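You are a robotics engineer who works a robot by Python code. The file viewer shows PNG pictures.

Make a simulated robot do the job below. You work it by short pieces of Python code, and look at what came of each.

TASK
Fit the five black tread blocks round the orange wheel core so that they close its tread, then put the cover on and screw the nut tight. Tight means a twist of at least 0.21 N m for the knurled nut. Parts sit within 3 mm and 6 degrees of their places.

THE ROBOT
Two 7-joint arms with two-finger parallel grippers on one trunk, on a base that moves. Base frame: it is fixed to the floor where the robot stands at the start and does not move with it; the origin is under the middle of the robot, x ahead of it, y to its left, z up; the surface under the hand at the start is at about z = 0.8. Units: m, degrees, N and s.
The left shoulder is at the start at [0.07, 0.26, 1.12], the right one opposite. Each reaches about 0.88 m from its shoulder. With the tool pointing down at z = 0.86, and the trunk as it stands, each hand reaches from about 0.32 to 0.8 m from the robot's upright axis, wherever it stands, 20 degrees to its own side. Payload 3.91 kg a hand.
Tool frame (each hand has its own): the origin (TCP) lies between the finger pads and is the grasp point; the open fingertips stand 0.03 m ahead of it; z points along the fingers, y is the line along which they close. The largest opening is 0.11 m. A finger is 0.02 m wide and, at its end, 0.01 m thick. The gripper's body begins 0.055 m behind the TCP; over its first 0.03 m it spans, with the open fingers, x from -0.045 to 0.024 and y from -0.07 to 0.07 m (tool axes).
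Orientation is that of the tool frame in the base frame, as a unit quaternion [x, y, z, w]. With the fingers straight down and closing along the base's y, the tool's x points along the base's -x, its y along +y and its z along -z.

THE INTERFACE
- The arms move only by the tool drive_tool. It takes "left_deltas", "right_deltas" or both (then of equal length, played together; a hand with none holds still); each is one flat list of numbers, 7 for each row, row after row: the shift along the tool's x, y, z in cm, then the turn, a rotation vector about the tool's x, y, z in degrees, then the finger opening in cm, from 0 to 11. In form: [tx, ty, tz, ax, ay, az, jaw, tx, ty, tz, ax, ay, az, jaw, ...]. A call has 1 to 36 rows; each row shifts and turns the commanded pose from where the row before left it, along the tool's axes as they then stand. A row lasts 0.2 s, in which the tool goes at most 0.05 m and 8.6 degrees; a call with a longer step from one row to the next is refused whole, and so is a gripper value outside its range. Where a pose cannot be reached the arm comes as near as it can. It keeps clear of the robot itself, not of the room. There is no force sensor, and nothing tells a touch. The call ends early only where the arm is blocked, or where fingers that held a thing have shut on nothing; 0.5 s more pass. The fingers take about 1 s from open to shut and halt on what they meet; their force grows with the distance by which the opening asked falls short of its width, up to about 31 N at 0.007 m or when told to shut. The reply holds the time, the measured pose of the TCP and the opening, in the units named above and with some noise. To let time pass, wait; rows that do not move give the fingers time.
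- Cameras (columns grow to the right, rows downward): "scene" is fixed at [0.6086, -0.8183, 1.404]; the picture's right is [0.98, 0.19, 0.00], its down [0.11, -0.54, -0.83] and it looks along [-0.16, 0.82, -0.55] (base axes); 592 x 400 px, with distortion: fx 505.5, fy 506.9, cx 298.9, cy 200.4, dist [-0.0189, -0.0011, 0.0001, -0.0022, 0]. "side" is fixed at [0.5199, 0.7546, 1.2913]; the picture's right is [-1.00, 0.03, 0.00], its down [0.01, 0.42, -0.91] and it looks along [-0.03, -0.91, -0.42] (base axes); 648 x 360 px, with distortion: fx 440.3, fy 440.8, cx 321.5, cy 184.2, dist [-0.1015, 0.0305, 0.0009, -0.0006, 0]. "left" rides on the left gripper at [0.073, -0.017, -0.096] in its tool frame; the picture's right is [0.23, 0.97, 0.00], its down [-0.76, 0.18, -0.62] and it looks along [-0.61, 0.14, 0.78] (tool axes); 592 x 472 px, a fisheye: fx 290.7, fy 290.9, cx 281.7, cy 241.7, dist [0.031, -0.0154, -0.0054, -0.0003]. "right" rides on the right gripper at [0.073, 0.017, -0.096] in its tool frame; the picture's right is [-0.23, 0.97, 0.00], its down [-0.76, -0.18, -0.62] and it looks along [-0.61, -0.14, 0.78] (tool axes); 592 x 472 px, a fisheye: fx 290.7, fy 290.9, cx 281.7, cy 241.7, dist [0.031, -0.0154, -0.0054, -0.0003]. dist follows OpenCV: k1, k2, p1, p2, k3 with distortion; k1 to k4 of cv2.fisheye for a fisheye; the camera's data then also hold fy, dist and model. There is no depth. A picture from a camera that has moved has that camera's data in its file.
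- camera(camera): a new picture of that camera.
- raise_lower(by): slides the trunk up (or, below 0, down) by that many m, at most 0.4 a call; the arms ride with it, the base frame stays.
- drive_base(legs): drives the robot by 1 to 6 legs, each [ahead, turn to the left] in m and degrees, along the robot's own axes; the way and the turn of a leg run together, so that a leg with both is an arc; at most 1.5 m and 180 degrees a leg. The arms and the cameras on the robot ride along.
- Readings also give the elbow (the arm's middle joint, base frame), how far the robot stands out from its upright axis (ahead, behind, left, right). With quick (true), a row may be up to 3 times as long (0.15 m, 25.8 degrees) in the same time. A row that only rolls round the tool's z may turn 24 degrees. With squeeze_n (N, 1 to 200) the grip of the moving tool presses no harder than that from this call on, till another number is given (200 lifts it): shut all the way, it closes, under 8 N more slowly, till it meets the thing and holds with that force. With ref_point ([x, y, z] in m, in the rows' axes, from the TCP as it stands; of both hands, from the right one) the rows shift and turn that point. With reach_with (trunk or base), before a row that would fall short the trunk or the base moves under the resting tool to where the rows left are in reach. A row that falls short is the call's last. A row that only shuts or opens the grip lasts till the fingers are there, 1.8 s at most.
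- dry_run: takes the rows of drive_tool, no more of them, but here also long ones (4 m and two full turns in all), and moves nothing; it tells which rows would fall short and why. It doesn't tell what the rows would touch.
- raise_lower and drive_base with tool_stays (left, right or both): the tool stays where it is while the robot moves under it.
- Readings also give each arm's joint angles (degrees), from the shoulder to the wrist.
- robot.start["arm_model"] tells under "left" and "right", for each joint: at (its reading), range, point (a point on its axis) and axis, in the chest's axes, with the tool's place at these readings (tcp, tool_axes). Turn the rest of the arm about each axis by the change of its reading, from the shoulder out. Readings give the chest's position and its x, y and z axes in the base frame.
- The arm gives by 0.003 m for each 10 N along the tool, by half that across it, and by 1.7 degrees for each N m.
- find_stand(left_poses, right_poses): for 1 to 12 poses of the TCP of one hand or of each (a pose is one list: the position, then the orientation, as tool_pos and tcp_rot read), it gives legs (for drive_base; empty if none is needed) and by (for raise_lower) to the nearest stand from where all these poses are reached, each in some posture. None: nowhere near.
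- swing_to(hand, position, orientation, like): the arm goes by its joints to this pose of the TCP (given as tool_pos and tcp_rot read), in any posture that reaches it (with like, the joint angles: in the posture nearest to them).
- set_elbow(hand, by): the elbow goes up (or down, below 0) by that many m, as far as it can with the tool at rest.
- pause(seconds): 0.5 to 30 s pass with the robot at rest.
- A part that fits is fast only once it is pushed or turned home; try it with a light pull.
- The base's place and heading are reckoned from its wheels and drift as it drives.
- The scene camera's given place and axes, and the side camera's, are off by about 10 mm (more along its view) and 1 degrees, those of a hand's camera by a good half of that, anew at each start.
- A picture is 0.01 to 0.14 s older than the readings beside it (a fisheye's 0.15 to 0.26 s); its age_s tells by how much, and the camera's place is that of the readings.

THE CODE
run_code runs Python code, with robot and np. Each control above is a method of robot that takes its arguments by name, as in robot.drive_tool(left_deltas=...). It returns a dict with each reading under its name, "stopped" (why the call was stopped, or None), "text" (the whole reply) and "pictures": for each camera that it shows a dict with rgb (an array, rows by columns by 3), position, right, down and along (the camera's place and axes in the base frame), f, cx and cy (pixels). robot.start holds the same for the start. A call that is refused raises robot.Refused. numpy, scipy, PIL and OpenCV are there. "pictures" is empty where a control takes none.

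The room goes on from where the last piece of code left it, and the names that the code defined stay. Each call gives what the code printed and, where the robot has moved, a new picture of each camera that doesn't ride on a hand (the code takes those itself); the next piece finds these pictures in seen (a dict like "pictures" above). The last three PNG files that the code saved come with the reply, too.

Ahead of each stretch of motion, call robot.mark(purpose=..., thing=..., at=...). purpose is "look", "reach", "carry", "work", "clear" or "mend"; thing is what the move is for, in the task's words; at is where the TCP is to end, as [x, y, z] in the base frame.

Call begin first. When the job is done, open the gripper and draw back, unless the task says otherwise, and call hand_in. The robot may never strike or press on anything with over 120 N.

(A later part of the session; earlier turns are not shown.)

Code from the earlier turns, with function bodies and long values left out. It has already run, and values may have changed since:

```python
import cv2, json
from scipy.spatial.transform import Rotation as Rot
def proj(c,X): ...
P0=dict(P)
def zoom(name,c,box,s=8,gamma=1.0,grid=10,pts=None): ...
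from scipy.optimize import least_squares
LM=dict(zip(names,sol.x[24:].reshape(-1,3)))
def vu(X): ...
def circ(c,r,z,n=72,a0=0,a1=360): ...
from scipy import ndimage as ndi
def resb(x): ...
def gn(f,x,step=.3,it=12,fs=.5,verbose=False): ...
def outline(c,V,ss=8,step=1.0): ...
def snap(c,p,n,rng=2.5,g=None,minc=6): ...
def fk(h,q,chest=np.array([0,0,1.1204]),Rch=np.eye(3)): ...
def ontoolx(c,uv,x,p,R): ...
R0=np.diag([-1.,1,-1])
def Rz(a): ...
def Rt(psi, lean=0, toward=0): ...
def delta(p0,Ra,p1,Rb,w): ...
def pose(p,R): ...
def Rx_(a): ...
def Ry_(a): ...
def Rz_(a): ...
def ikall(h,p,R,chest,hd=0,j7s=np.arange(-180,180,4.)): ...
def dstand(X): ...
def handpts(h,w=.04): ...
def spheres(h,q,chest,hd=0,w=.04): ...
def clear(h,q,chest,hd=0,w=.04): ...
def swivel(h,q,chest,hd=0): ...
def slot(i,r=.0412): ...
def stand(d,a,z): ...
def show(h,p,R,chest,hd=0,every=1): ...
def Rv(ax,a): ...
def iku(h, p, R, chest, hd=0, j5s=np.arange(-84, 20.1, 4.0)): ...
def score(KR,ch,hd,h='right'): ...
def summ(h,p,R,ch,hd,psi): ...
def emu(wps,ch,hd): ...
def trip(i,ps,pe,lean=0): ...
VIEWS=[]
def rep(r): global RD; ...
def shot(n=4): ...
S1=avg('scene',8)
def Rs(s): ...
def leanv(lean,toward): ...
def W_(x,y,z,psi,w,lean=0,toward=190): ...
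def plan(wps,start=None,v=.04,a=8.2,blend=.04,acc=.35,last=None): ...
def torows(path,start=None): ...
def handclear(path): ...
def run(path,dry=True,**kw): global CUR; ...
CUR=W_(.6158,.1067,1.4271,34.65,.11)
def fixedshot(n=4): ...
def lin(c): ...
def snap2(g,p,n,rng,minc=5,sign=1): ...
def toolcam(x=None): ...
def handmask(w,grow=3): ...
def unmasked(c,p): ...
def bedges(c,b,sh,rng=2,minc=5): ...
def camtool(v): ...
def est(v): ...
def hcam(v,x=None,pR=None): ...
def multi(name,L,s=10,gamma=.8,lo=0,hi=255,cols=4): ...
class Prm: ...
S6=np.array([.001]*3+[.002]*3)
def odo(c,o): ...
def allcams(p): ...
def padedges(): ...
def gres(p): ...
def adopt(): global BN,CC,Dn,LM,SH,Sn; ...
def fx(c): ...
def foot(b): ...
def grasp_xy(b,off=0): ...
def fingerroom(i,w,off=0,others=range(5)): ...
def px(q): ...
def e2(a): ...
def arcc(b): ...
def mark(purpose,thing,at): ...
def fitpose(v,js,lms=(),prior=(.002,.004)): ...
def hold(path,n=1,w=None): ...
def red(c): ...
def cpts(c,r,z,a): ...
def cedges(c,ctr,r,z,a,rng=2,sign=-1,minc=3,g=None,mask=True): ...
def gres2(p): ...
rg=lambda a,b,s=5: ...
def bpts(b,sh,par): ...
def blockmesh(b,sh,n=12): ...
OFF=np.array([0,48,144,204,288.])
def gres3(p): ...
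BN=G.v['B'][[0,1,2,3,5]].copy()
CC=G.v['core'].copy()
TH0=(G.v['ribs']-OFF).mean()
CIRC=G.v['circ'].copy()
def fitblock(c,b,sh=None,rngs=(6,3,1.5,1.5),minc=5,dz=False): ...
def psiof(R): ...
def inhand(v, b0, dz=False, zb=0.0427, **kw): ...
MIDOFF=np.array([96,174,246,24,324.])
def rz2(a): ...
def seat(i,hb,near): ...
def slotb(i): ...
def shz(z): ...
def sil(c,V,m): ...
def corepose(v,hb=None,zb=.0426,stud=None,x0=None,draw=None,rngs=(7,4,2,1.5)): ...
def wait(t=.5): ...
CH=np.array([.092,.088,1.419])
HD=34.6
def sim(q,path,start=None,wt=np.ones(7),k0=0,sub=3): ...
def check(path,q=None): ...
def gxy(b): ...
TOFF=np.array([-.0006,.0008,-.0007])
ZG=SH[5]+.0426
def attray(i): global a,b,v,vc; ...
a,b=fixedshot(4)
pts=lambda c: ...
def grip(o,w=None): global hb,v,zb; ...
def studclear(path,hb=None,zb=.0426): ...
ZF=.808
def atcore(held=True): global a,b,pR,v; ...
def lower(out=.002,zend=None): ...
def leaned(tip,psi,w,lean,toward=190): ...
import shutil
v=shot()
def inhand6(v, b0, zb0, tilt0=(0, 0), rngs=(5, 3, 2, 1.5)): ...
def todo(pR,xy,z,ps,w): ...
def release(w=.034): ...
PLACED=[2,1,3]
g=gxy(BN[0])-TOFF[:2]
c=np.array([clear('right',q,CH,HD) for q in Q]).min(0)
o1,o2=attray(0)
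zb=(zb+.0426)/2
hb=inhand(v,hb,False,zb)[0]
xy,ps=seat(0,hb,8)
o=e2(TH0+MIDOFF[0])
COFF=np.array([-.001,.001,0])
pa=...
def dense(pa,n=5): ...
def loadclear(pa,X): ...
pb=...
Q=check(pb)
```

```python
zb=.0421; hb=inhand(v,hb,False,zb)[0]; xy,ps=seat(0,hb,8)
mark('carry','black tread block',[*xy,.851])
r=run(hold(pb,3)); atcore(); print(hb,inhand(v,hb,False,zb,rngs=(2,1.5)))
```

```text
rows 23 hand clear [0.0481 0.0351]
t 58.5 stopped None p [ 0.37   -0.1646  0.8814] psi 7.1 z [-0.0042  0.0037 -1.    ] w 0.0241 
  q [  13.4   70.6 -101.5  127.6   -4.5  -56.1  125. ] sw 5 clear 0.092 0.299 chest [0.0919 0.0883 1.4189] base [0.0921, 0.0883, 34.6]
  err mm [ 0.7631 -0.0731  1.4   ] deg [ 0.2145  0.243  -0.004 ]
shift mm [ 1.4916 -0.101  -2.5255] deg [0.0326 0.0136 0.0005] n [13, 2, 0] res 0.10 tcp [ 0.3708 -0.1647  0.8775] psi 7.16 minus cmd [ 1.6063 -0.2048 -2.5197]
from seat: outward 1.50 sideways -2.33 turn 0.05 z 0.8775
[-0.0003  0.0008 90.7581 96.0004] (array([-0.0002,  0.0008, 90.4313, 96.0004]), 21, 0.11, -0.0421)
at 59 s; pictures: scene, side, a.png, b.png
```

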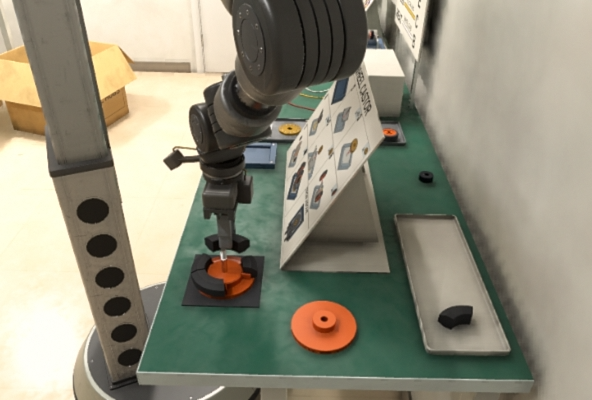

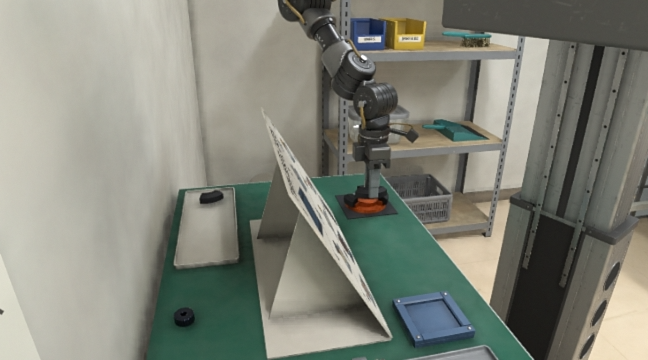

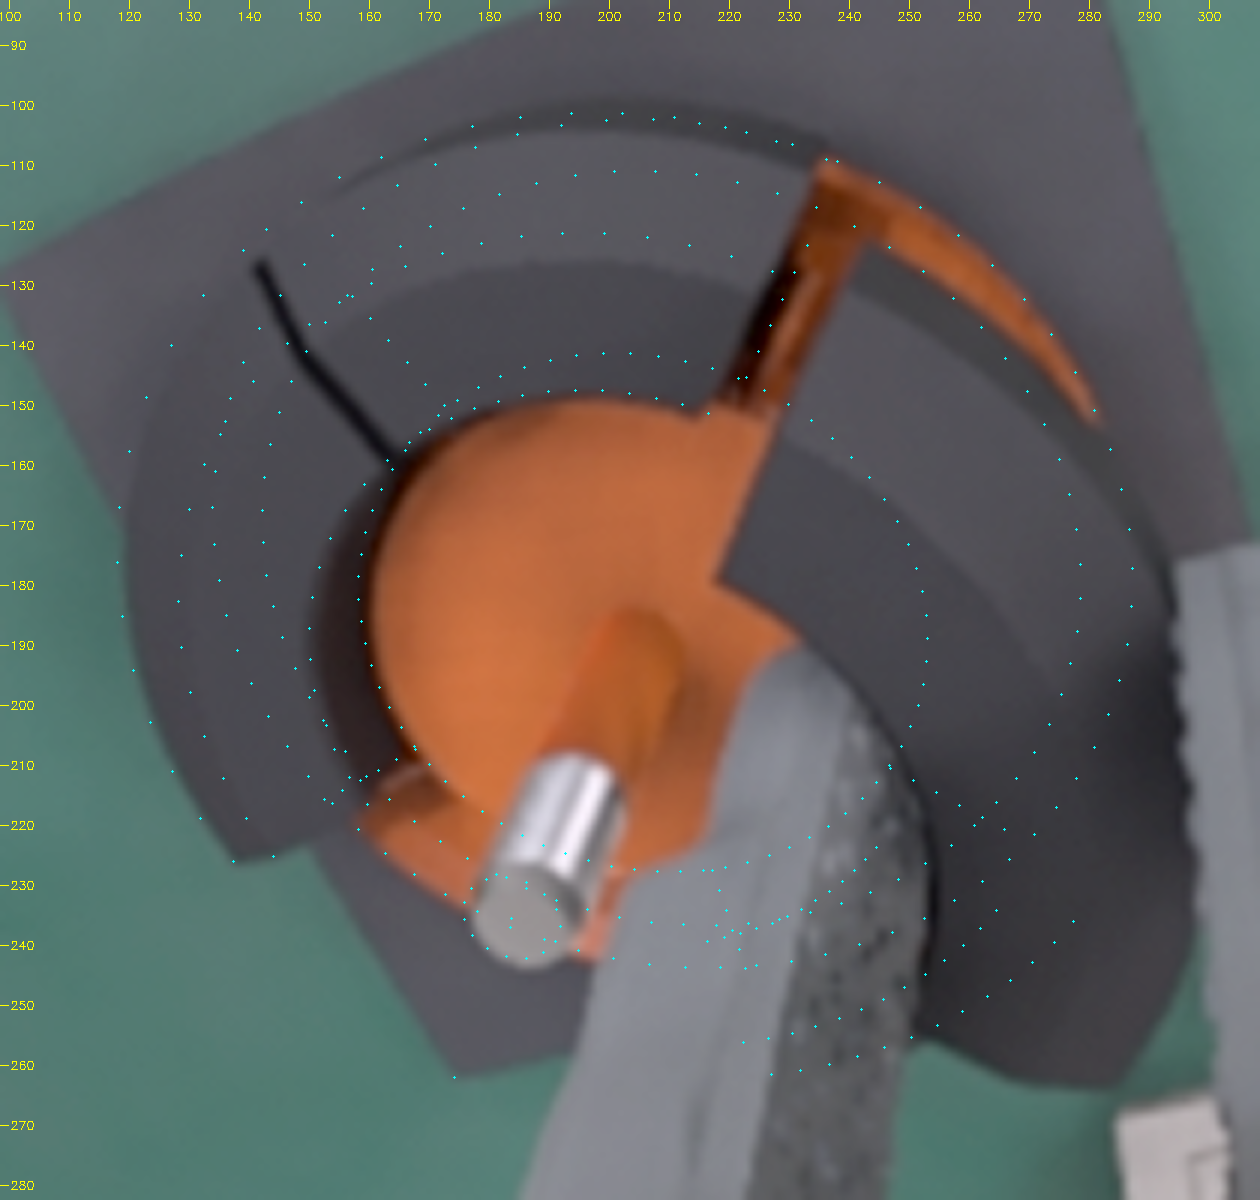

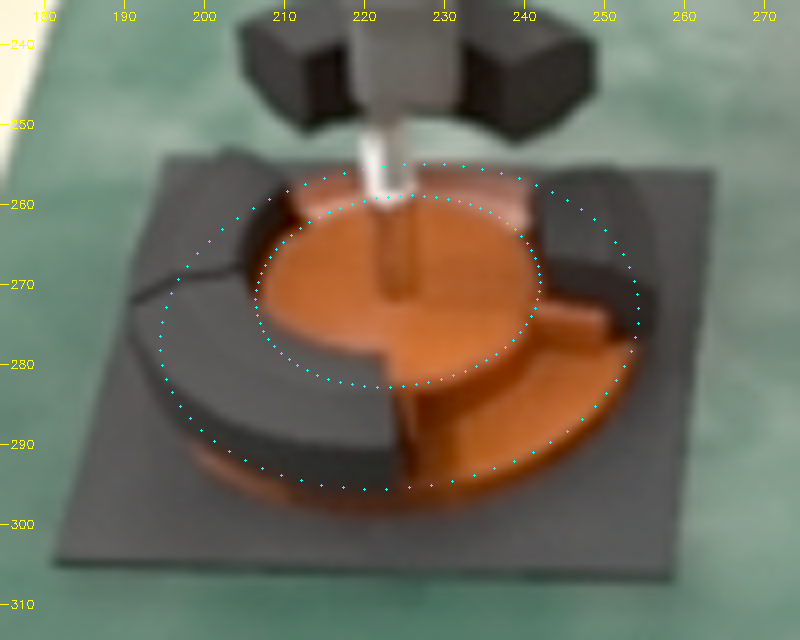

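```python
CV=[vv for vv in VIEWS if 'cmd' in vv['rd'] and vv['rd']['cmd'][0]<.45]; print([(round(vv['rd']['time'],1)) for vv in CV])
STUD={21.5:(366.5,201.6),22.4:(378.7,229),22.9:(381,234),24.0:(380.8,240.3),24.6:(377.8,242),34.5:(184,237.3),36.0:(172.4,278.2),36.5:(172.5,277.7),46.0:(367,209),47.3:(379.6,244.2),58.5:(185.5,236.5)}
CV=[vv for vv in CV if round(vv['rd']['time'],1) in STUD]
def matpts(m,side,t):
    a=m[2]+90*side; n=np.c_[np.cos(np.radians(a)),np.sin(np.radians(a))]; return np.c_[m[:2]+m[3]*(n+t[:,None]*np.c_[-n[:,1],n[:,0]]),m[4]+0*t]
def green(c):
    if 'gg' not in c: c['gg']=ndi.spline_filter(c['rgb'][...,1].astype(np.float32),3)
    return c['gg']
def medges(c,m,rng):
    side=np.repeat(np.arange(4),24); t=np.tile(np.linspace(-.95,.95,24),4); p=proj(c,matpts(m,side,t)); d=proj(c,matpts(m,side,t+.001))-p; d/=np.linalg.norm(d,axis=1)[:,None]; n=np.c_[-d[:,1],d[:,0]]
    n*=np.sign(((proj(c,matpts(m+[0,0,0,.001,0],side,t))-p)*n).sum(1))[:,None]
    q,ok=snap2(green(c),p,n,rng,4,1); ok&=unmasked(c,q); im=c['rgb'].astype(float); gr=lambda P:(lambda k:im[k[:,1],k[:,0],1]-im[k[:,1],k[:,0],0])(P.round().astype(int).clip(0,[591,471]))
    ok&=(gr(q+4*n)>15)&(np.abs(gr(q-4*n))<10)
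    w=np.zeros((472,592),np.uint8); sil(c,np.stack([circ(CC,.057,z,36) for z in(.81,.829)]),w); k=q.round().astype(int).clip(0,[591,471]); ok&=w[k[:,1],k[:,0]]==0
    ok&=~((q[:,0]>232)&(q[:,0]<305)&(q[:,1]>115)&(q[:,1]<270))
    return side[ok],t[ok],q[ok],n[ok]
def coreedges(c,placed,rng,circs):
    m=np.zeros((472,592),np.uint8); cv2.rectangle(m,(235,118),(305,265),1,-1); cv2.rectangle(m,(215,150),(240,200),1,-1)
    sil(c,np.stack([circ(CC,.0055,z,12) for z in(.82,.867)]),m)
    for j in placed: sil(c,blockmesh(slotb(j),shz(ZF)),m)
    for a in TH0+OFF: sil(c,np.array([[[*(CC+r*e2(a)+s*.001*e2(a+90)),z] for z in(ZF,.819) for s in(-1,1)] for r in(.029,.045)]),m)
    m=cv2.dilate(m,np.ones((7,7),np.uint8)); E=[]
    for j in range(2):
        a,q,n=cedges(c,CC,*circs[j],np.arange(0,360,4),rng); qi=q.round().astype(int).clip(0,[591,471]); k=m[qi[:,1],qi[:,0]]==0; E.append((j,a[k],q[k],n[k]))
    return E
mc=np.array([LM[k] for k in('mat --','mat +-','mat ++','mat -+')]); print(mc.mean(0),CC)
H=Prm(); H.add('n',np.zeros((len(CV),6)),S6,(0,np.array([.0012]*3+[.002]*3))); H.v['n'][0,:3]=[.0019,-.0017,.0007]
H.add('mat',[*mc.mean(0)[:2],9.7,.062,.8017],[.001,.001,.1,.001,.001],(np.array([*mc.mean(0)[:2],9.7,.0619,.8017]),np.array([.001,.001,.3,.0002,.0003]))); H.add('circ',CIRC[:2],.001,(CIRC[:2].copy(),.0005)); H.add('st',[.8666],.001)
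ES=[est(vv) for vv in CV]
for vv in CV: red(vv); green(vv)
def ccam(p,i): return hcam(CV[i],None,(ES[i][0]+p['n'][i,:3],Rot.from_rotvec(p['n'][i,3:]).as_matrix()@ES[i][1]))
def hres(p):
    o_=[]
    for i,(E,(sd,t,q,n)) in enumerate(OBS):
        c=ccam(p,i); o_+=[((proj(c,cpts(CC,*p['circ'][j],a))-qq)*nn).sum(1)/.6 for j,a,qq,nn in E if len(a)]
        o_+=[((proj(c,matpts(p['mat'],sd,t))-q)*n).sum(1)/.6]+[(proj(c,[*CC,p['st'][0]])[0]-STUD[round(CV[i]['rd']['time'],1)])/.5]*4
    return o_
for rng in(4,2):
    OBS=[(coreedges(ccam(H.v,i),[j for j,t in((2,24.3),(1,37),(3,48)) if vv['rd']['time']>t],rng,H.v['circ']),medges(ccam(H.v,i),H.v['mat'],rng)) for i,vv in enumerate(CV)]
    so=H.solve(hres); print(so.cost,len(so.fun))
for k in('mat','circ','st'): print(k,H.v[k],H.sd[k])
for i,vv in enumerate(CV): print(vv['rd']['time'],'true-cmd',(ES[i][0]+H.v['n'][i,:3]-vv['rd']['cmd'][:3])*1000,'true-est',H.v['n'][i,:3]*1000,np.degrees(H.v['n'][i,3:]).round(2),len(OBS[i][1][0]),(proj(ccam(H.v,i),[*CC,H.v['st'][0]])[0]-STUD[round(vv['rd']['time'],1)]).round(1))
pR=(ES[-1][0]+H.v['n'][-1,:3],Rot.from_rotvec(H.v['n'][-1,3:]).as_matrix()@ES[-1][1]); d=(pR[0][:2]-xy)*1000; print(d@o,d@[-o[1],o[0]],psiof(pR[1])-ps)
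```

```text
[21.5, 22.4, 22.9, 24.0, 24.6, 34.5, 36.0, 36.5, 37.3, 46.0, 47.3, 58.5]
[ 0.3744 -0.2077  0.8016] [ 0.3742 -0.2076]
247.09339048259915 1191
210.1500054476248 1206
mat [ 0.3745 -0.2076  9.6413  0.0622  0.8018] [0.0001 0.     0.0437 0.0001 0.0002]
circ [[0.0501 0.8109]
 [0.0297 0.8192]] [[0.0001 0.0002]
 [0.0001 0.0002]]
st [0.8666] [0.0002]
21.5 true-cmd [ 1.8023 -0.2923  0.2677] true-est [ 1.9095 -1.5518  0.5934] [-0.02 -0.01  0.2 ] 48 [-0.1 -0. ]
22.4 true-cmd [0.3313 0.6779 2.5644] true-est [0.4557 0.2593 2.217 ] [ 0.08  0.04 -0.06] 46 [-0.2 -0.1]
22.9 true-cmd [-0.0003  0.5624 -0.3617] true-est [ 0.1196  0.1311 -0.692 ] [-0.01  0.1  -0.06] 46 [-0.   0.1]
24.0 true-cmd [-0.4097  0.7656 -0.2473] true-est [-0.4553  0.5482 -0.7489] [-0.01  0.08 -0.12] 45 [ 0.  -0.1]
24.6 true-cmd [-0.3609  2.0298 -0.4851] true-est [-0.1516  0.881  -0.5576] [-0.    0.1  -0.08] 45 [-0. -0.]
34.5 true-cmd [ 0.2418  1.9373 -1.3709] true-est [ 0.1941  0.8111 -1.3731] [0.02 0.08 0.  ] 42 [-0.   0.1]
36.0 true-cmd [-0.6403  1.3562 -0.9092] true-est [-0.3909  0.6466 -0.8956] [-0.14  0.01  0.03] 39 [0.4 0.2]
36.5 true-cmd [-0.6601  1.421  -0.6529] true-est [-0.4636  0.7133 -0.6886] [-0.11  0.01  0.04] 38 [0.3 0.2]
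46.0 true-cmd [-2.468   0.7413  0.5903] true-est [-1.9505  0.4531  0.5452] [ 0.05 -0.06  0.01] 41 [ 0.1 -0. ]
47.3 true-cmd [-1.8291  1.094   0.8636] true-est [-1.7947  0.6308  0.3109] [ 0.15 -0.16  0.04] 37 [ 0.2 -0.1]
58.5 true-cmd [-0.4295  0.123  -0.5961] true-est [-0.5443  0.2268 -0.6019] [ 0.12  0.02 -0.01] 39 [-0.1  0.1]
2.099269957736348 -0.35560727700248873 0.0341272381186144
at 59 s; pictures: none, as the robot has not moved
```

```python
MAT=H.v['mat'].copy(); CIRC[:2]=H.v['circ']
def corepose(v,hb=None,zb=None,stud=None,x0=None,draw=None,rngs=(6,3,2),circles=True):
    p0,R=est(v); x=np.zeros(6); f=lambda x:(p0+x[:3]*.001,Rot.from_rotvec(x[3:]*.002).as_matrix()@R); red(v); green(v)
    for rng in rngs:
        c=hcam(v,None,f(x)); E=coreedges(c,PLACED,rng,CIRC) if circles and rng<4 else []; sd,t,q,n=medges(c,MAT,rng)
        def rr(x):
            c=hcam(v,None,f(x)); o=[((proj(c,cpts(CC,*CIRC[j],a))-qq)*nn).sum(1)/.7 for j,a,qq,nn in E if len(a)]+[((proj(c,matpts(MAT,sd,t))-q)*n).sum(1)/.6/max(1,rng/2)]
            if stud is not None: o+=[(proj(c,[*CC,.8666])[0]-stud)/.5]*5
            o=np.concatenate(o); o=np.sign(o)*np.sqrt(4*np.log1p(o*o/4))
            return np.r_[o,x[:3]/1.5,x[3:]]
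        s=least_squares(rr,x); x=s.x
    p,R=f(x); print('shift mm',x[:3],'deg',np.degrees(x[3:]*.002),'n',len(sd),[len(e[1]) for e in E],'res %.2f'%(np.median(np.abs(s.fun))*.6),'tcp',p,'psi %.2f'%psiof(R),'minus cmd',(p-v['rd']['cmd'][:3])*1000)
    if draw:
        c=hcam(v,None,(p,R)); u=proj(c,[*CC,.82])[0].astype(int); box=(max(0,u[0]-105),max(0,u[1]-105),u[0]+105,u[1]+95)
        pts=np.vstack([proj(c,circ(CC,*rz)) for rz in CIRC[:2]]+[proj(c,[[*(CC+r*e2(a)),.819] for r in np.linspace(.03,.044,6) for a in TH0+OFF]),proj(c,circ(CC,.004,.8666,16))]+[proj(c,blockmesh(slotb(j),shz(ZF))[:,3:].reshape(-1,3)) for j in PLACED])
        zoom(draw,v,box,5,.7,10,pts)
    return p,R
r=lower(.0022,.8512); atcore()
```

```text
rows 7 hand clear [0.0845 0.4221]
t 60.0 stopped None p [ 0.37   -0.1661  0.8535] psi 7.1 z [-0.0042  0.0037 -1.    ] w 0.0241 
  q [  12.1   67.8 -101.2  122.2   -2.9  -53.6  124. ] sw 4 clear 0.083 0.302 chest [0.092  0.0879 1.4189] base [0.0921, 0.0883, 34.6]
  err mm [0.8415 0.4561 1.7039] deg [0.2146 0.2429 0.0301]
shift mm [-0.4937  0.2772 -0.5342] deg [ 0.0098 -0.0013  0.0638] n 37 [3, 2] res 0.11 tcp [ 0.3685 -0.1657  0.8516] psi 7.18 minus cmd [-0.6383  0.8879 -0.1695]
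from seat: outward 0.89 sideways 0.10 turn 0.07 z 0.8516
at 60 s; pictures: scene, side, a.png, b.png
```

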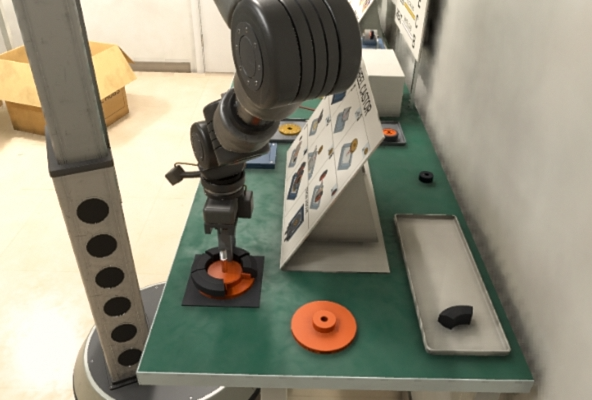

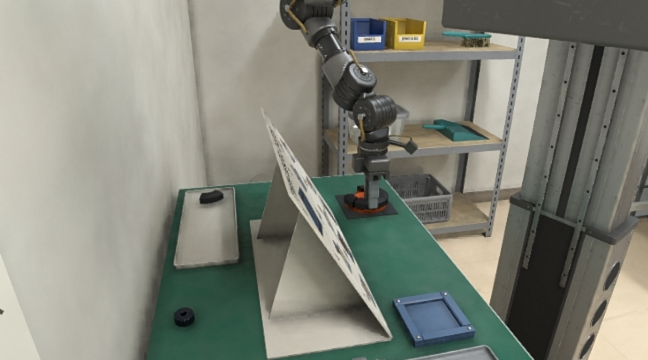

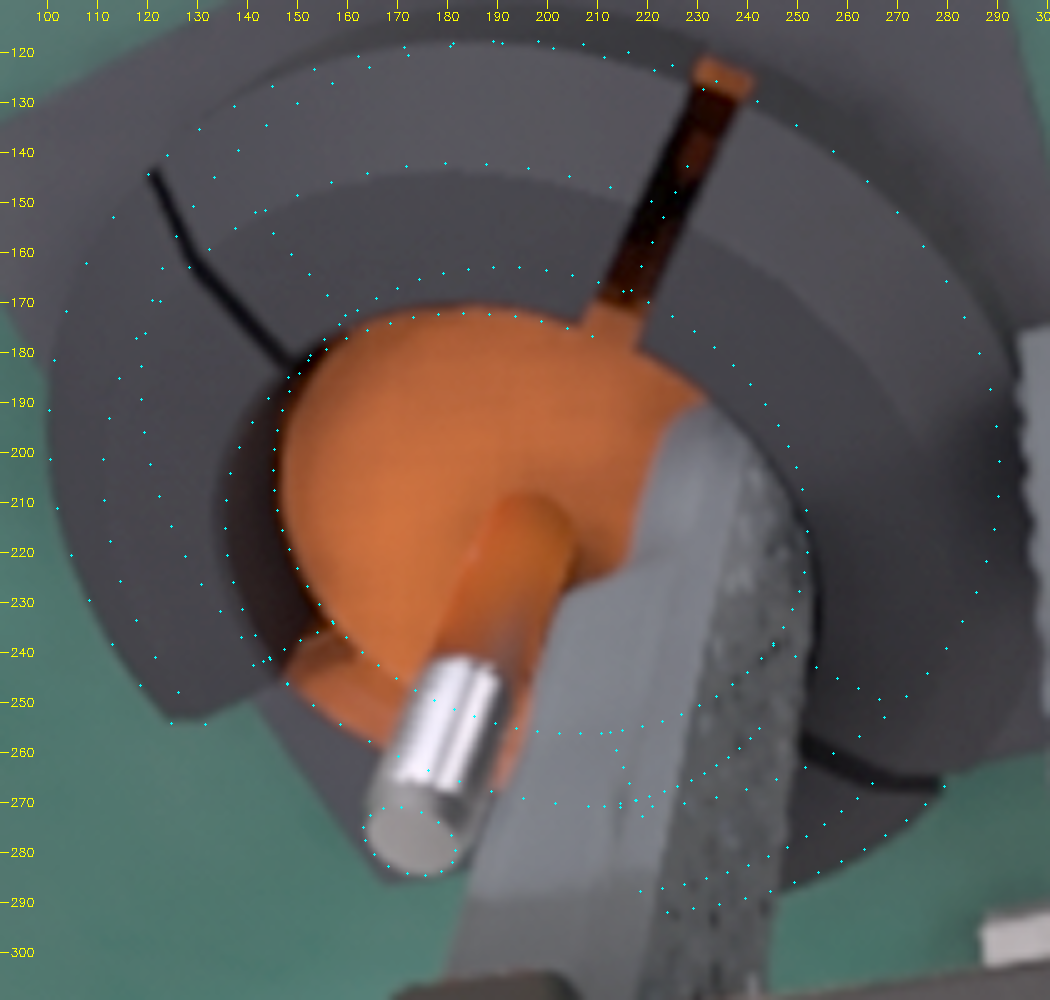

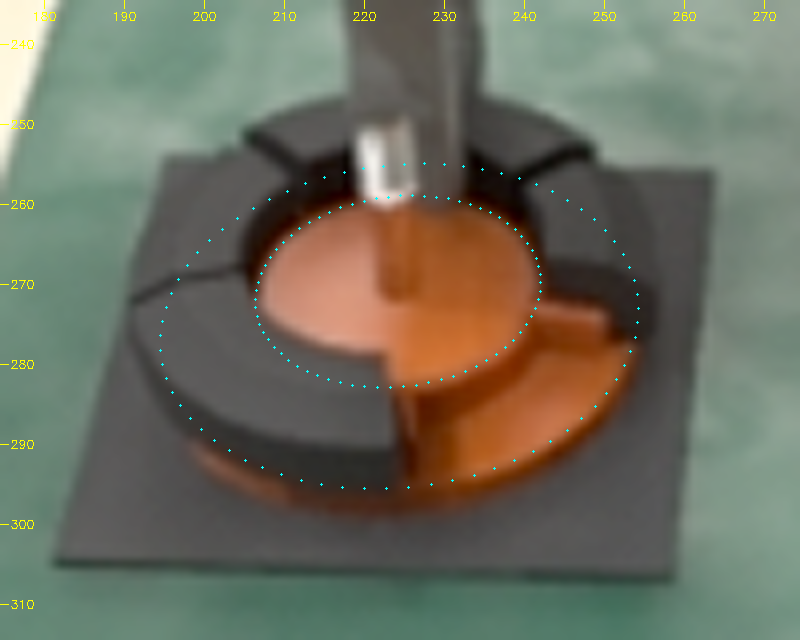

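```python
release(); PLACED=[2,1,3,0]
print(fitblock(fx(a),BN[4],rngs=(2,1.5,1.2)))
g=gxy(BN[4])-TOFF[:2]+[.0004,.0004]
pa=plan([W_(*CUR[:2],.915,CUR[3],.034),W_(.48,-.245,.915,14,.039),W_(.66,-.265,.895,24,.039),W_(g[0]-.01,g[1]-.004,.885,28,.039),W_(*g,.868,BN[4,2]-90,.039)],blend=.04); Q=check(pa); sc=studclear(dense(pa)); print(sc)
c=np.array([clear('right',q,CH,HD) for q in Q]).min(0); assert c[0]>.025 and c[1]>.015 and sc>.005
mark('reach','black tread block',[*g,ZG])
r=run(hold(pa,3)); o1,o2=attray(4)
multi('b.png',[(a,(185,240,265,305),pts(a)),(b,(325,165,405,230),pts(b))],10,.6,0,255,1)
```

```text
rows 1 hand clear [0.0836 0.4222]
t 60.6 stopped None p [ 0.3703 -0.1663  0.8534] psi 7.1 z [-0.0042  0.0037 -1.    ] w 0.034 
  q [  12.1   67.9 -101.2  122.2   -2.9  -53.5  124. ] sw 4 clear 0.083 0.302 chest [0.092  0.0881 1.4189] base [0.0921, 0.0883, 34.6]
  err mm [1.1415 0.2561 1.6039] deg [0.2146 0.2429 0.0301]
(array([  0.7543,  -0.2269, 118.4576,  71.9999]), 52, 0.05, 0.8029)
predicted: rows 14 min clear [0.046  0.0469] at [ 6 13] end q [ 50.  66. -96.  64. -44.   3.  97.] sw [3, 11, 25, 36, 42]
0.0045
Traceback (most recent call last):
  File "code58", line 6, in <module>
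    c=np.array([clear('right',q,CH,HD) for q in Q]).min(0); assert c[0]>.025 and c[1]>.015 and sc>.005
                                                                   ^^^^^^^^^^^^^^^^^^^^^^^^^^^^^^^^^^^
AssertionError
at 61 s; pictures: scene, side
```

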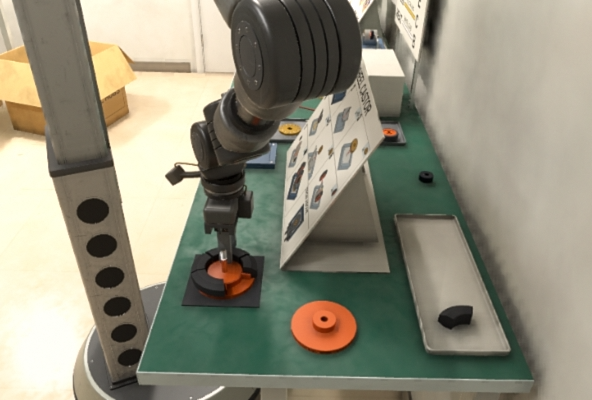

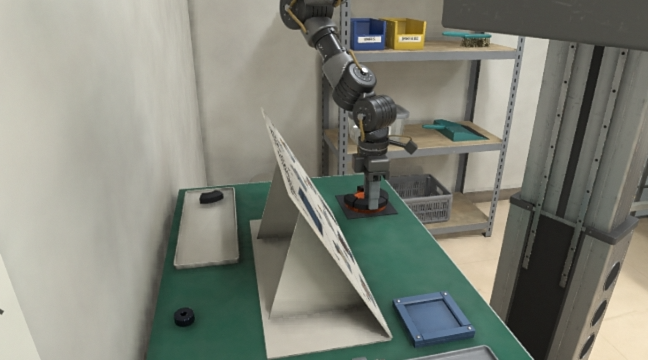

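```python
pa=plan([W_(*CUR[:2],.925,CUR[3],.034),W_(.48,-.245,.922,14,.039),W_(.66,-.265,.895,24,.039),W_(g[0]-.01,g[1]-.004,.885,28,.039),W_(*g,.868,BN[4,2]-90,.039)],blend=.03); Q=check(pa); sc=studclear(dense(pa)); print(sc)
c=np.array([clear('right',q,CH,HD) for q in Q]).min(0); assert c[0]>.025 and c[1]>.015 and sc>.005
mark('reach','black tread block',[*g,ZG])
r=run(hold(pa,3)); o1,o2=attray(4)
multi('b.png',[(a,(185,240,265,305),pts(a)),(b,(325,165,405,230),pts(b))],10,.6,0,255,1)
```

```text
predicted: rows 15 min clear [0.0461 0.0469] at [ 7 14] end q [ 50.  66. -96.  64. -44.   3.  97.] sw [3, 10, 22, 34, 42]
0.0045
Traceback (most recent call last):
  File "code59", line 3, in <module>
    c=np.array([clear('right',q,CH,HD) for q in Q]).min(0); assert c[0]>.025 and c[1]>.015 and sc>.005
                                                                   ^^^^^^^^^^^^^^^^^^^^^^^^^^^^^^^^^^^
AssertionError
at 61 s; pictures: none, as the robot has not moved
```

```python
s0=studclear([CUR]); print(s0,[studclear([s]) for s in dense(pa)[:22:2]]); assert sc>=s0-1e-4
mark('reach','black tread block',[*g,ZG])
r=run(hold(pa,3)); o1,o2=attray(4)
multi('b.png',[(a,(185,240,265,305),pts(a)),(b,(325,165,405,230),pts(b))],10,.6,0,255,1)
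```

```text
0.0045 [np.float64(0.0045), np.float64(0.0045), np.float64(0.0045), np.float64(0.0046), np.float64(0.0115), np.float64(0.0115), np.float64(0.0101), np.float64(0.0192), np.float64(0.0255), np.float64(0.0289), np.float64(0.0371)]
rows 18 hand clear [0.0461 0.0469]
t 64.3 stopped None p [ 0.7554 -0.229   0.8687] psi 28.1 z [-0.0019 -0.0005 -1.    ] w 0.0404 
  q [ 44.6  66.4 -86.2  63.5 -48.2   0.9  93.3] sw 46 clear 0.120 0.046 chest [0.0919 0.0879 1.4184] base [0.0921, 0.0883, 34.6]
  err mm [-0.5163 -0.4894  0.7   ] deg [-0.0277  0.1112  0.1536]
in command frame (array([  0.7548,  -0.2266, 117.6291,  71.9999]), 49, 0.17, 0.8036) [-0.0006  0.0009]
  free z (array([  0.7553,  -0.2266, 117.862 ,  71.9999]), 50, 0.08, 0.8024) [-0.0001  0.0009]
at 64 s; pictures: scene, side, a.png, b.png
```

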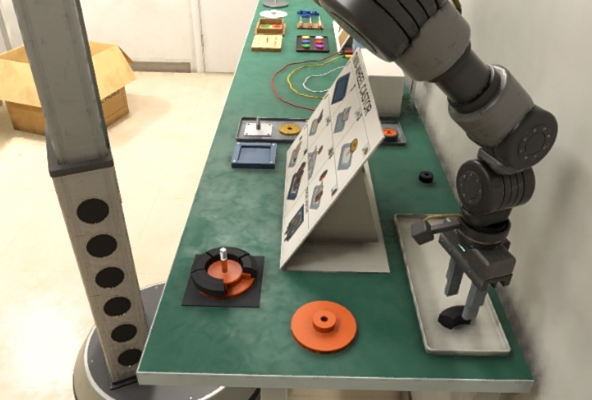

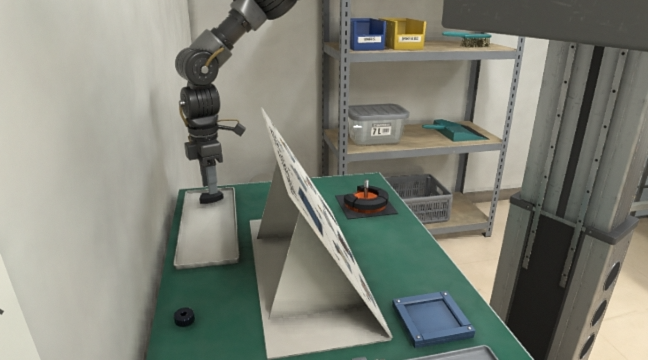

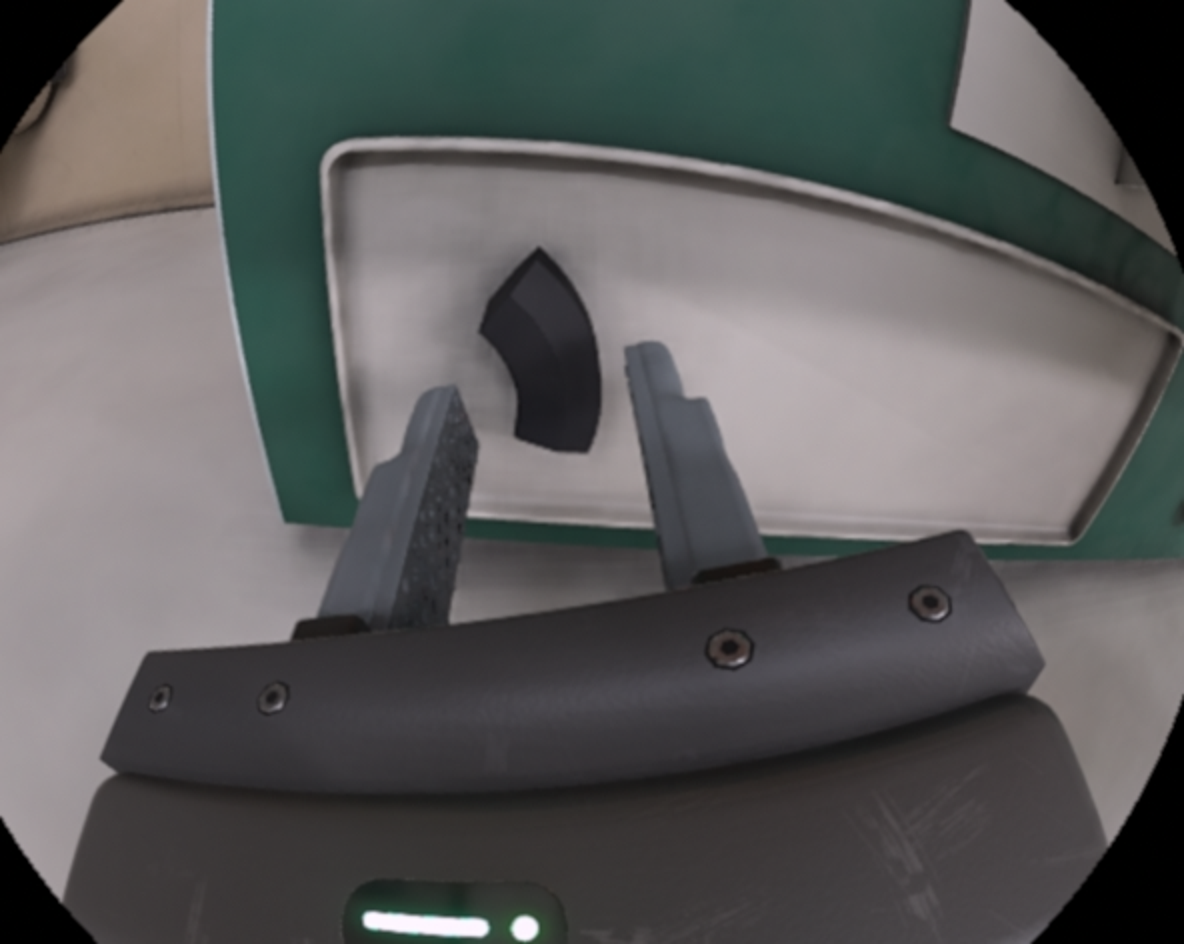

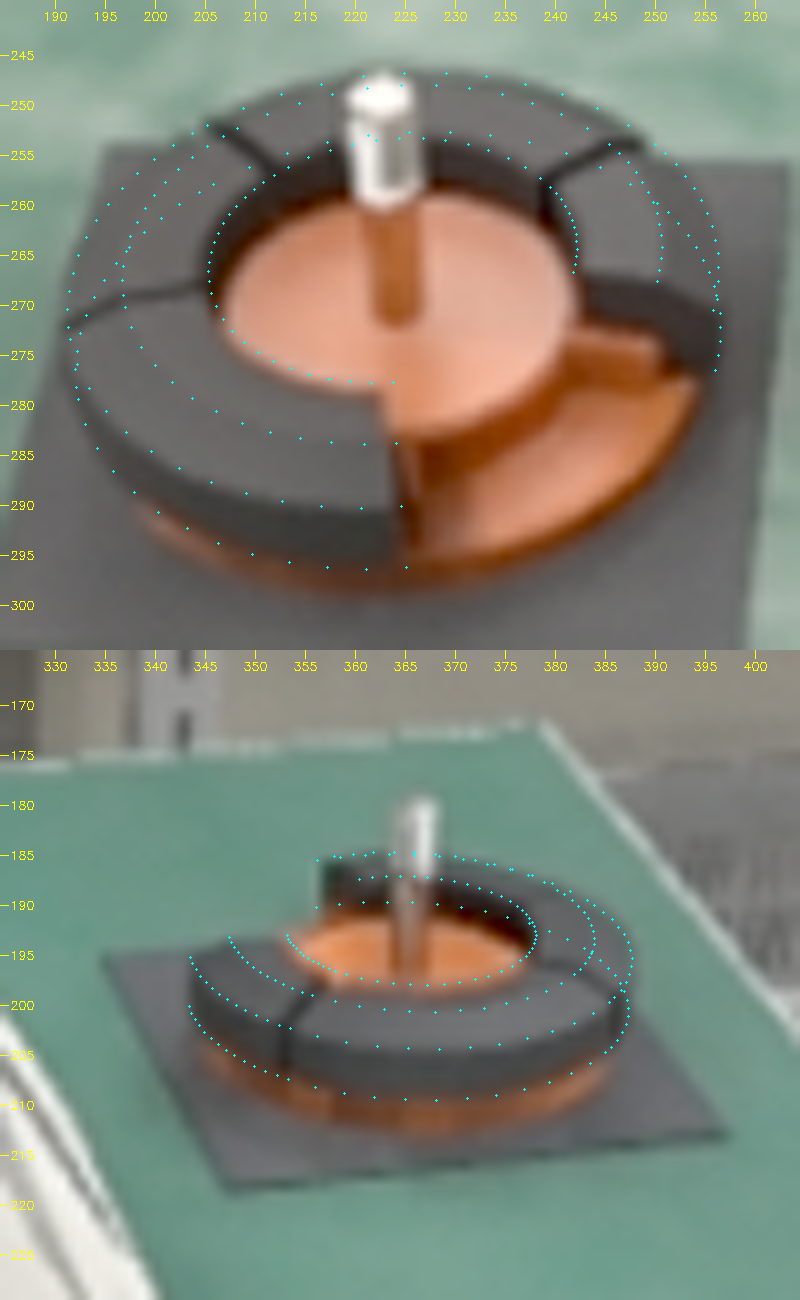

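```python
grip((o2[0],0,0,.8030))
zb=-inhand(v,hb,True,zb)[3]; zb=.75*zb+.25*.0426; hb=inhand(v,hb,False,zb)[0]
xy,ps=seat(4,hb,236); o=e2(TH0+MIDOFF[4]); print(xy,ps,zb)
pa=plan([W_(*CUR[:2],.892,CUR[3]+4,0),W_(.66,-.27,.892,90,0),W_(.52,-.275,.89,180,0),W_(*(xy+.004*o-COFF[:2]),.881,ps,0)],blend=.04,a=8.4); Q=check(pa); sc=studclear(dense(pa),hb); print(sc)
c=np.array([clear('right',q,CH,HD) for q in Q]).min(0); assert c[0]>.025 and c[1]>.015 and sc>.005 and .023<RD['right_width']<.026
shutil.copy('a.png','c.png')
mark('carry','black tread block',[*xy,.851])
r=run(hold(pa,3)); atcore(); print(hb,inhand(v,hb,False,zb,rngs=(2,1.5)))
```

```text
rows 4 hand clear [0.1196 0.0468]
t 66.0 stopped None p [ 0.7554 -0.2279  0.8466] psi 28.0 z [-0.0024  0.0015 -1.    ] w 0.0241 
  q [ 42.8  63.2 -86.5  58.4 -46.1   2.3  92. ] sw 44 clear 0.118 0.045 chest [0.0921 0.088  1.4184] base [0.0921, 0.0883, 34.6]
  err mm [-0.4094 -0.3057  1.    ] deg [0.0837 0.1388 0.1548]
(array([-0.0001,  0.0007, 90.2096, 71.9999]), 24, 0.09, -0.0426) [ 0.     -0.0415]
(array([-0.0004,  0.0009, 90.6968, 71.9999]), 24, 0.06, -0.0422) [ 0.0002 -0.0413]
[ 0.4083 -0.231 ] 235.29032743846795 0.0423
predicted: rows 27 min clear [0.0532 0.0465] at [23  0] end q [   7.   80.  -95.  121.   -2.  -41. -108.] sw [45, 45, 40, 36, 31, 26, 19, 13, 5]
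0.0173
rows 30 hand clear [0.0532 0.0465]
t 72.4 stopped None p [ 0.4123 -0.2338  0.8831] psi 235.2 z [-0.0008 -0.0027 -1.    ] w 0.0241 
  q [  24.2   79.5 -114.8  121.7    0.1  -41.3 -106.4] sw -0 clear 0.063 0.292 chest [0.0919 0.0879 1.4191] base [0.0921, 0.0883, 34.6]
  err mm [-0.2987  0.4897  2.1   ] deg [-0.1547  0.0484 -0.1096]
shift mm [-1.3214  1.1765  0.0766] deg [-0.0334 -0.0148 -0.2393] n 43 [0, 0] res 0.17 tcp [ 0.411  -0.233   0.8817] psi -124.93 minus cmd [-1.5677  1.3269  0.7306]
from seat: outward 3.35 sideways -0.05 turn -0.22 z 0.8817
[-0.0003  0.0008 90.5829 71.9999] (array([-0.0003,  0.0008, 90.9132, 71.9999]), 18, 0.17, -0.0423)
at 72 s; pictures: scene, side, c.png, a.png, b.png
```

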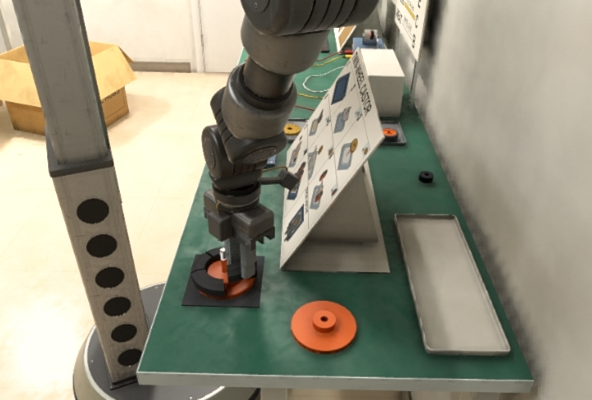

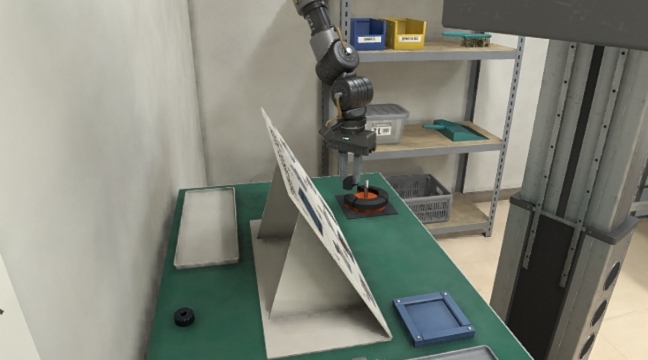

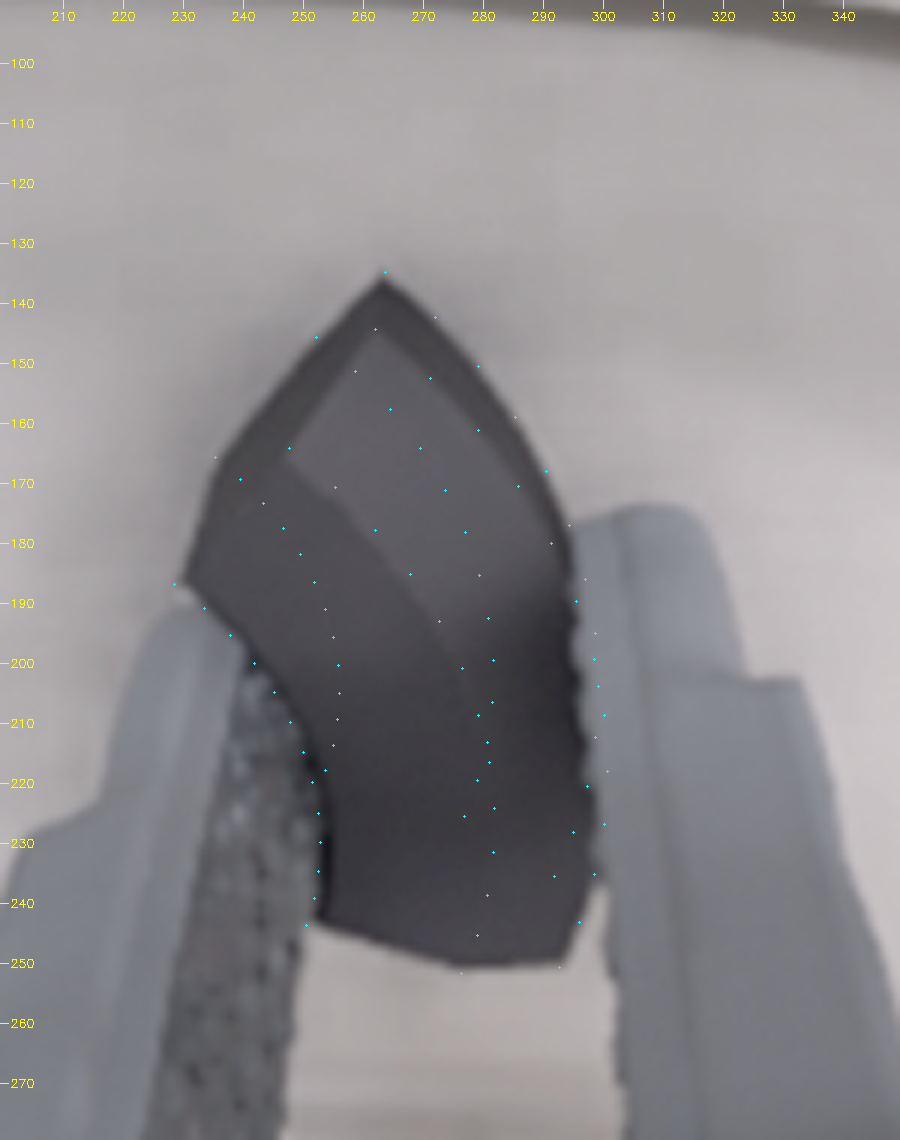

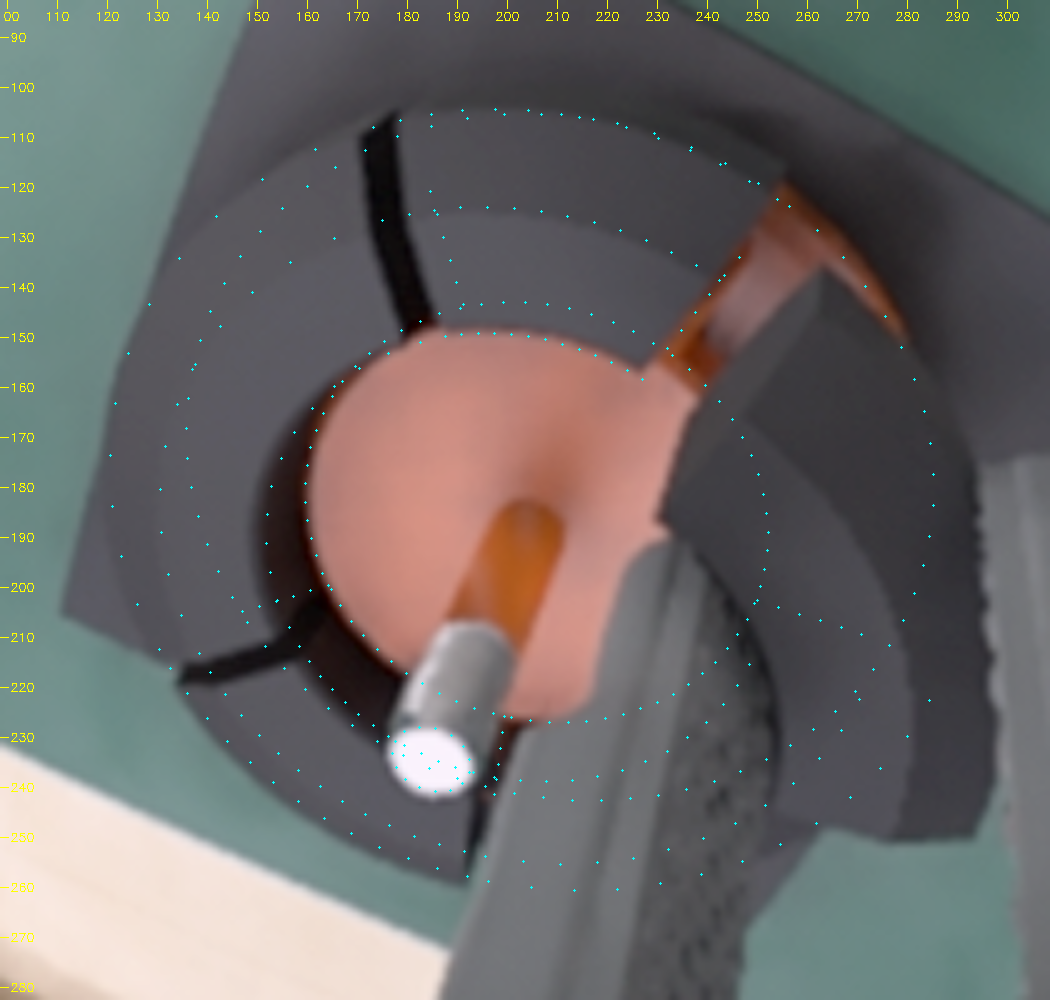

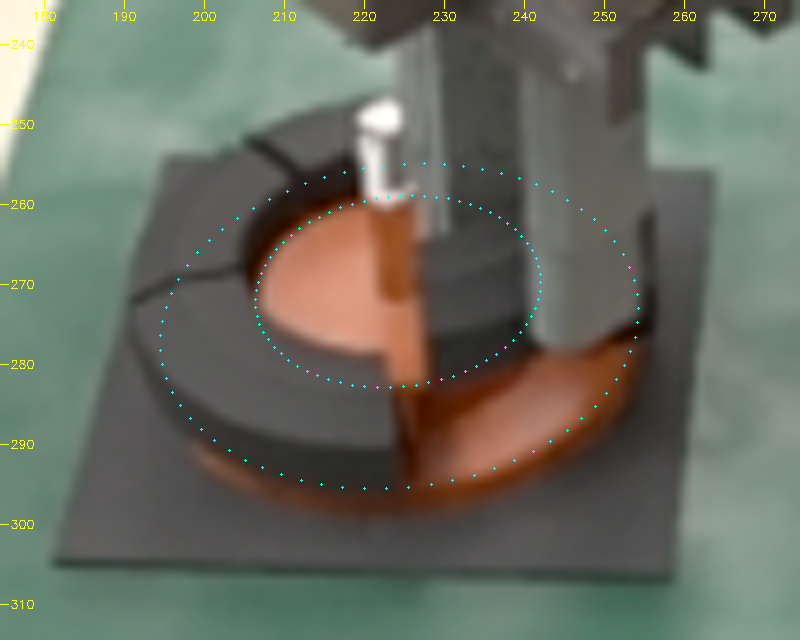

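```python
xy=xy-.0003*o
r=lower(.0023,.8512); atcore()
multi('c.png',[(S1,(285,292,365,360),None),(P0['right'],(260,128,340,196),None)],9,.9,0,255)
```

```text
rows 7 hand clear [0.0503 0.3448]
t 73.8 stopped None p [ 0.4097 -0.2314  0.8526] psi 235.2 z [ 0.0009 -0.0018 -1.    ] w 0.0241 
  q [  22.2   74.9 -114.7  116.2    2.1  -40.2 -105.9] sw -3 clear 0.049 0.289 chest [0.0918 0.0881 1.4191] base [0.0921, 0.0883, 34.6]
  err mm [0.0104 0.8602 2.1306] deg [-0.1014 -0.0534 -0.3328]
shift mm [-1.2213  0.4185 -0.3142] deg [-0.0101  0.0082 -0.0618] n 39 [0, 0] res 0.10 tcp [ 0.4083 -0.2315  0.8506] psi -124.63 minus cmd [-1.4026  0.7762  0.1701]
from seat: outward 0.55 sideways -0.36 turn 0.07 z 0.8506
at 74 s; pictures: scene, side, a.png, b.png, c.png
```

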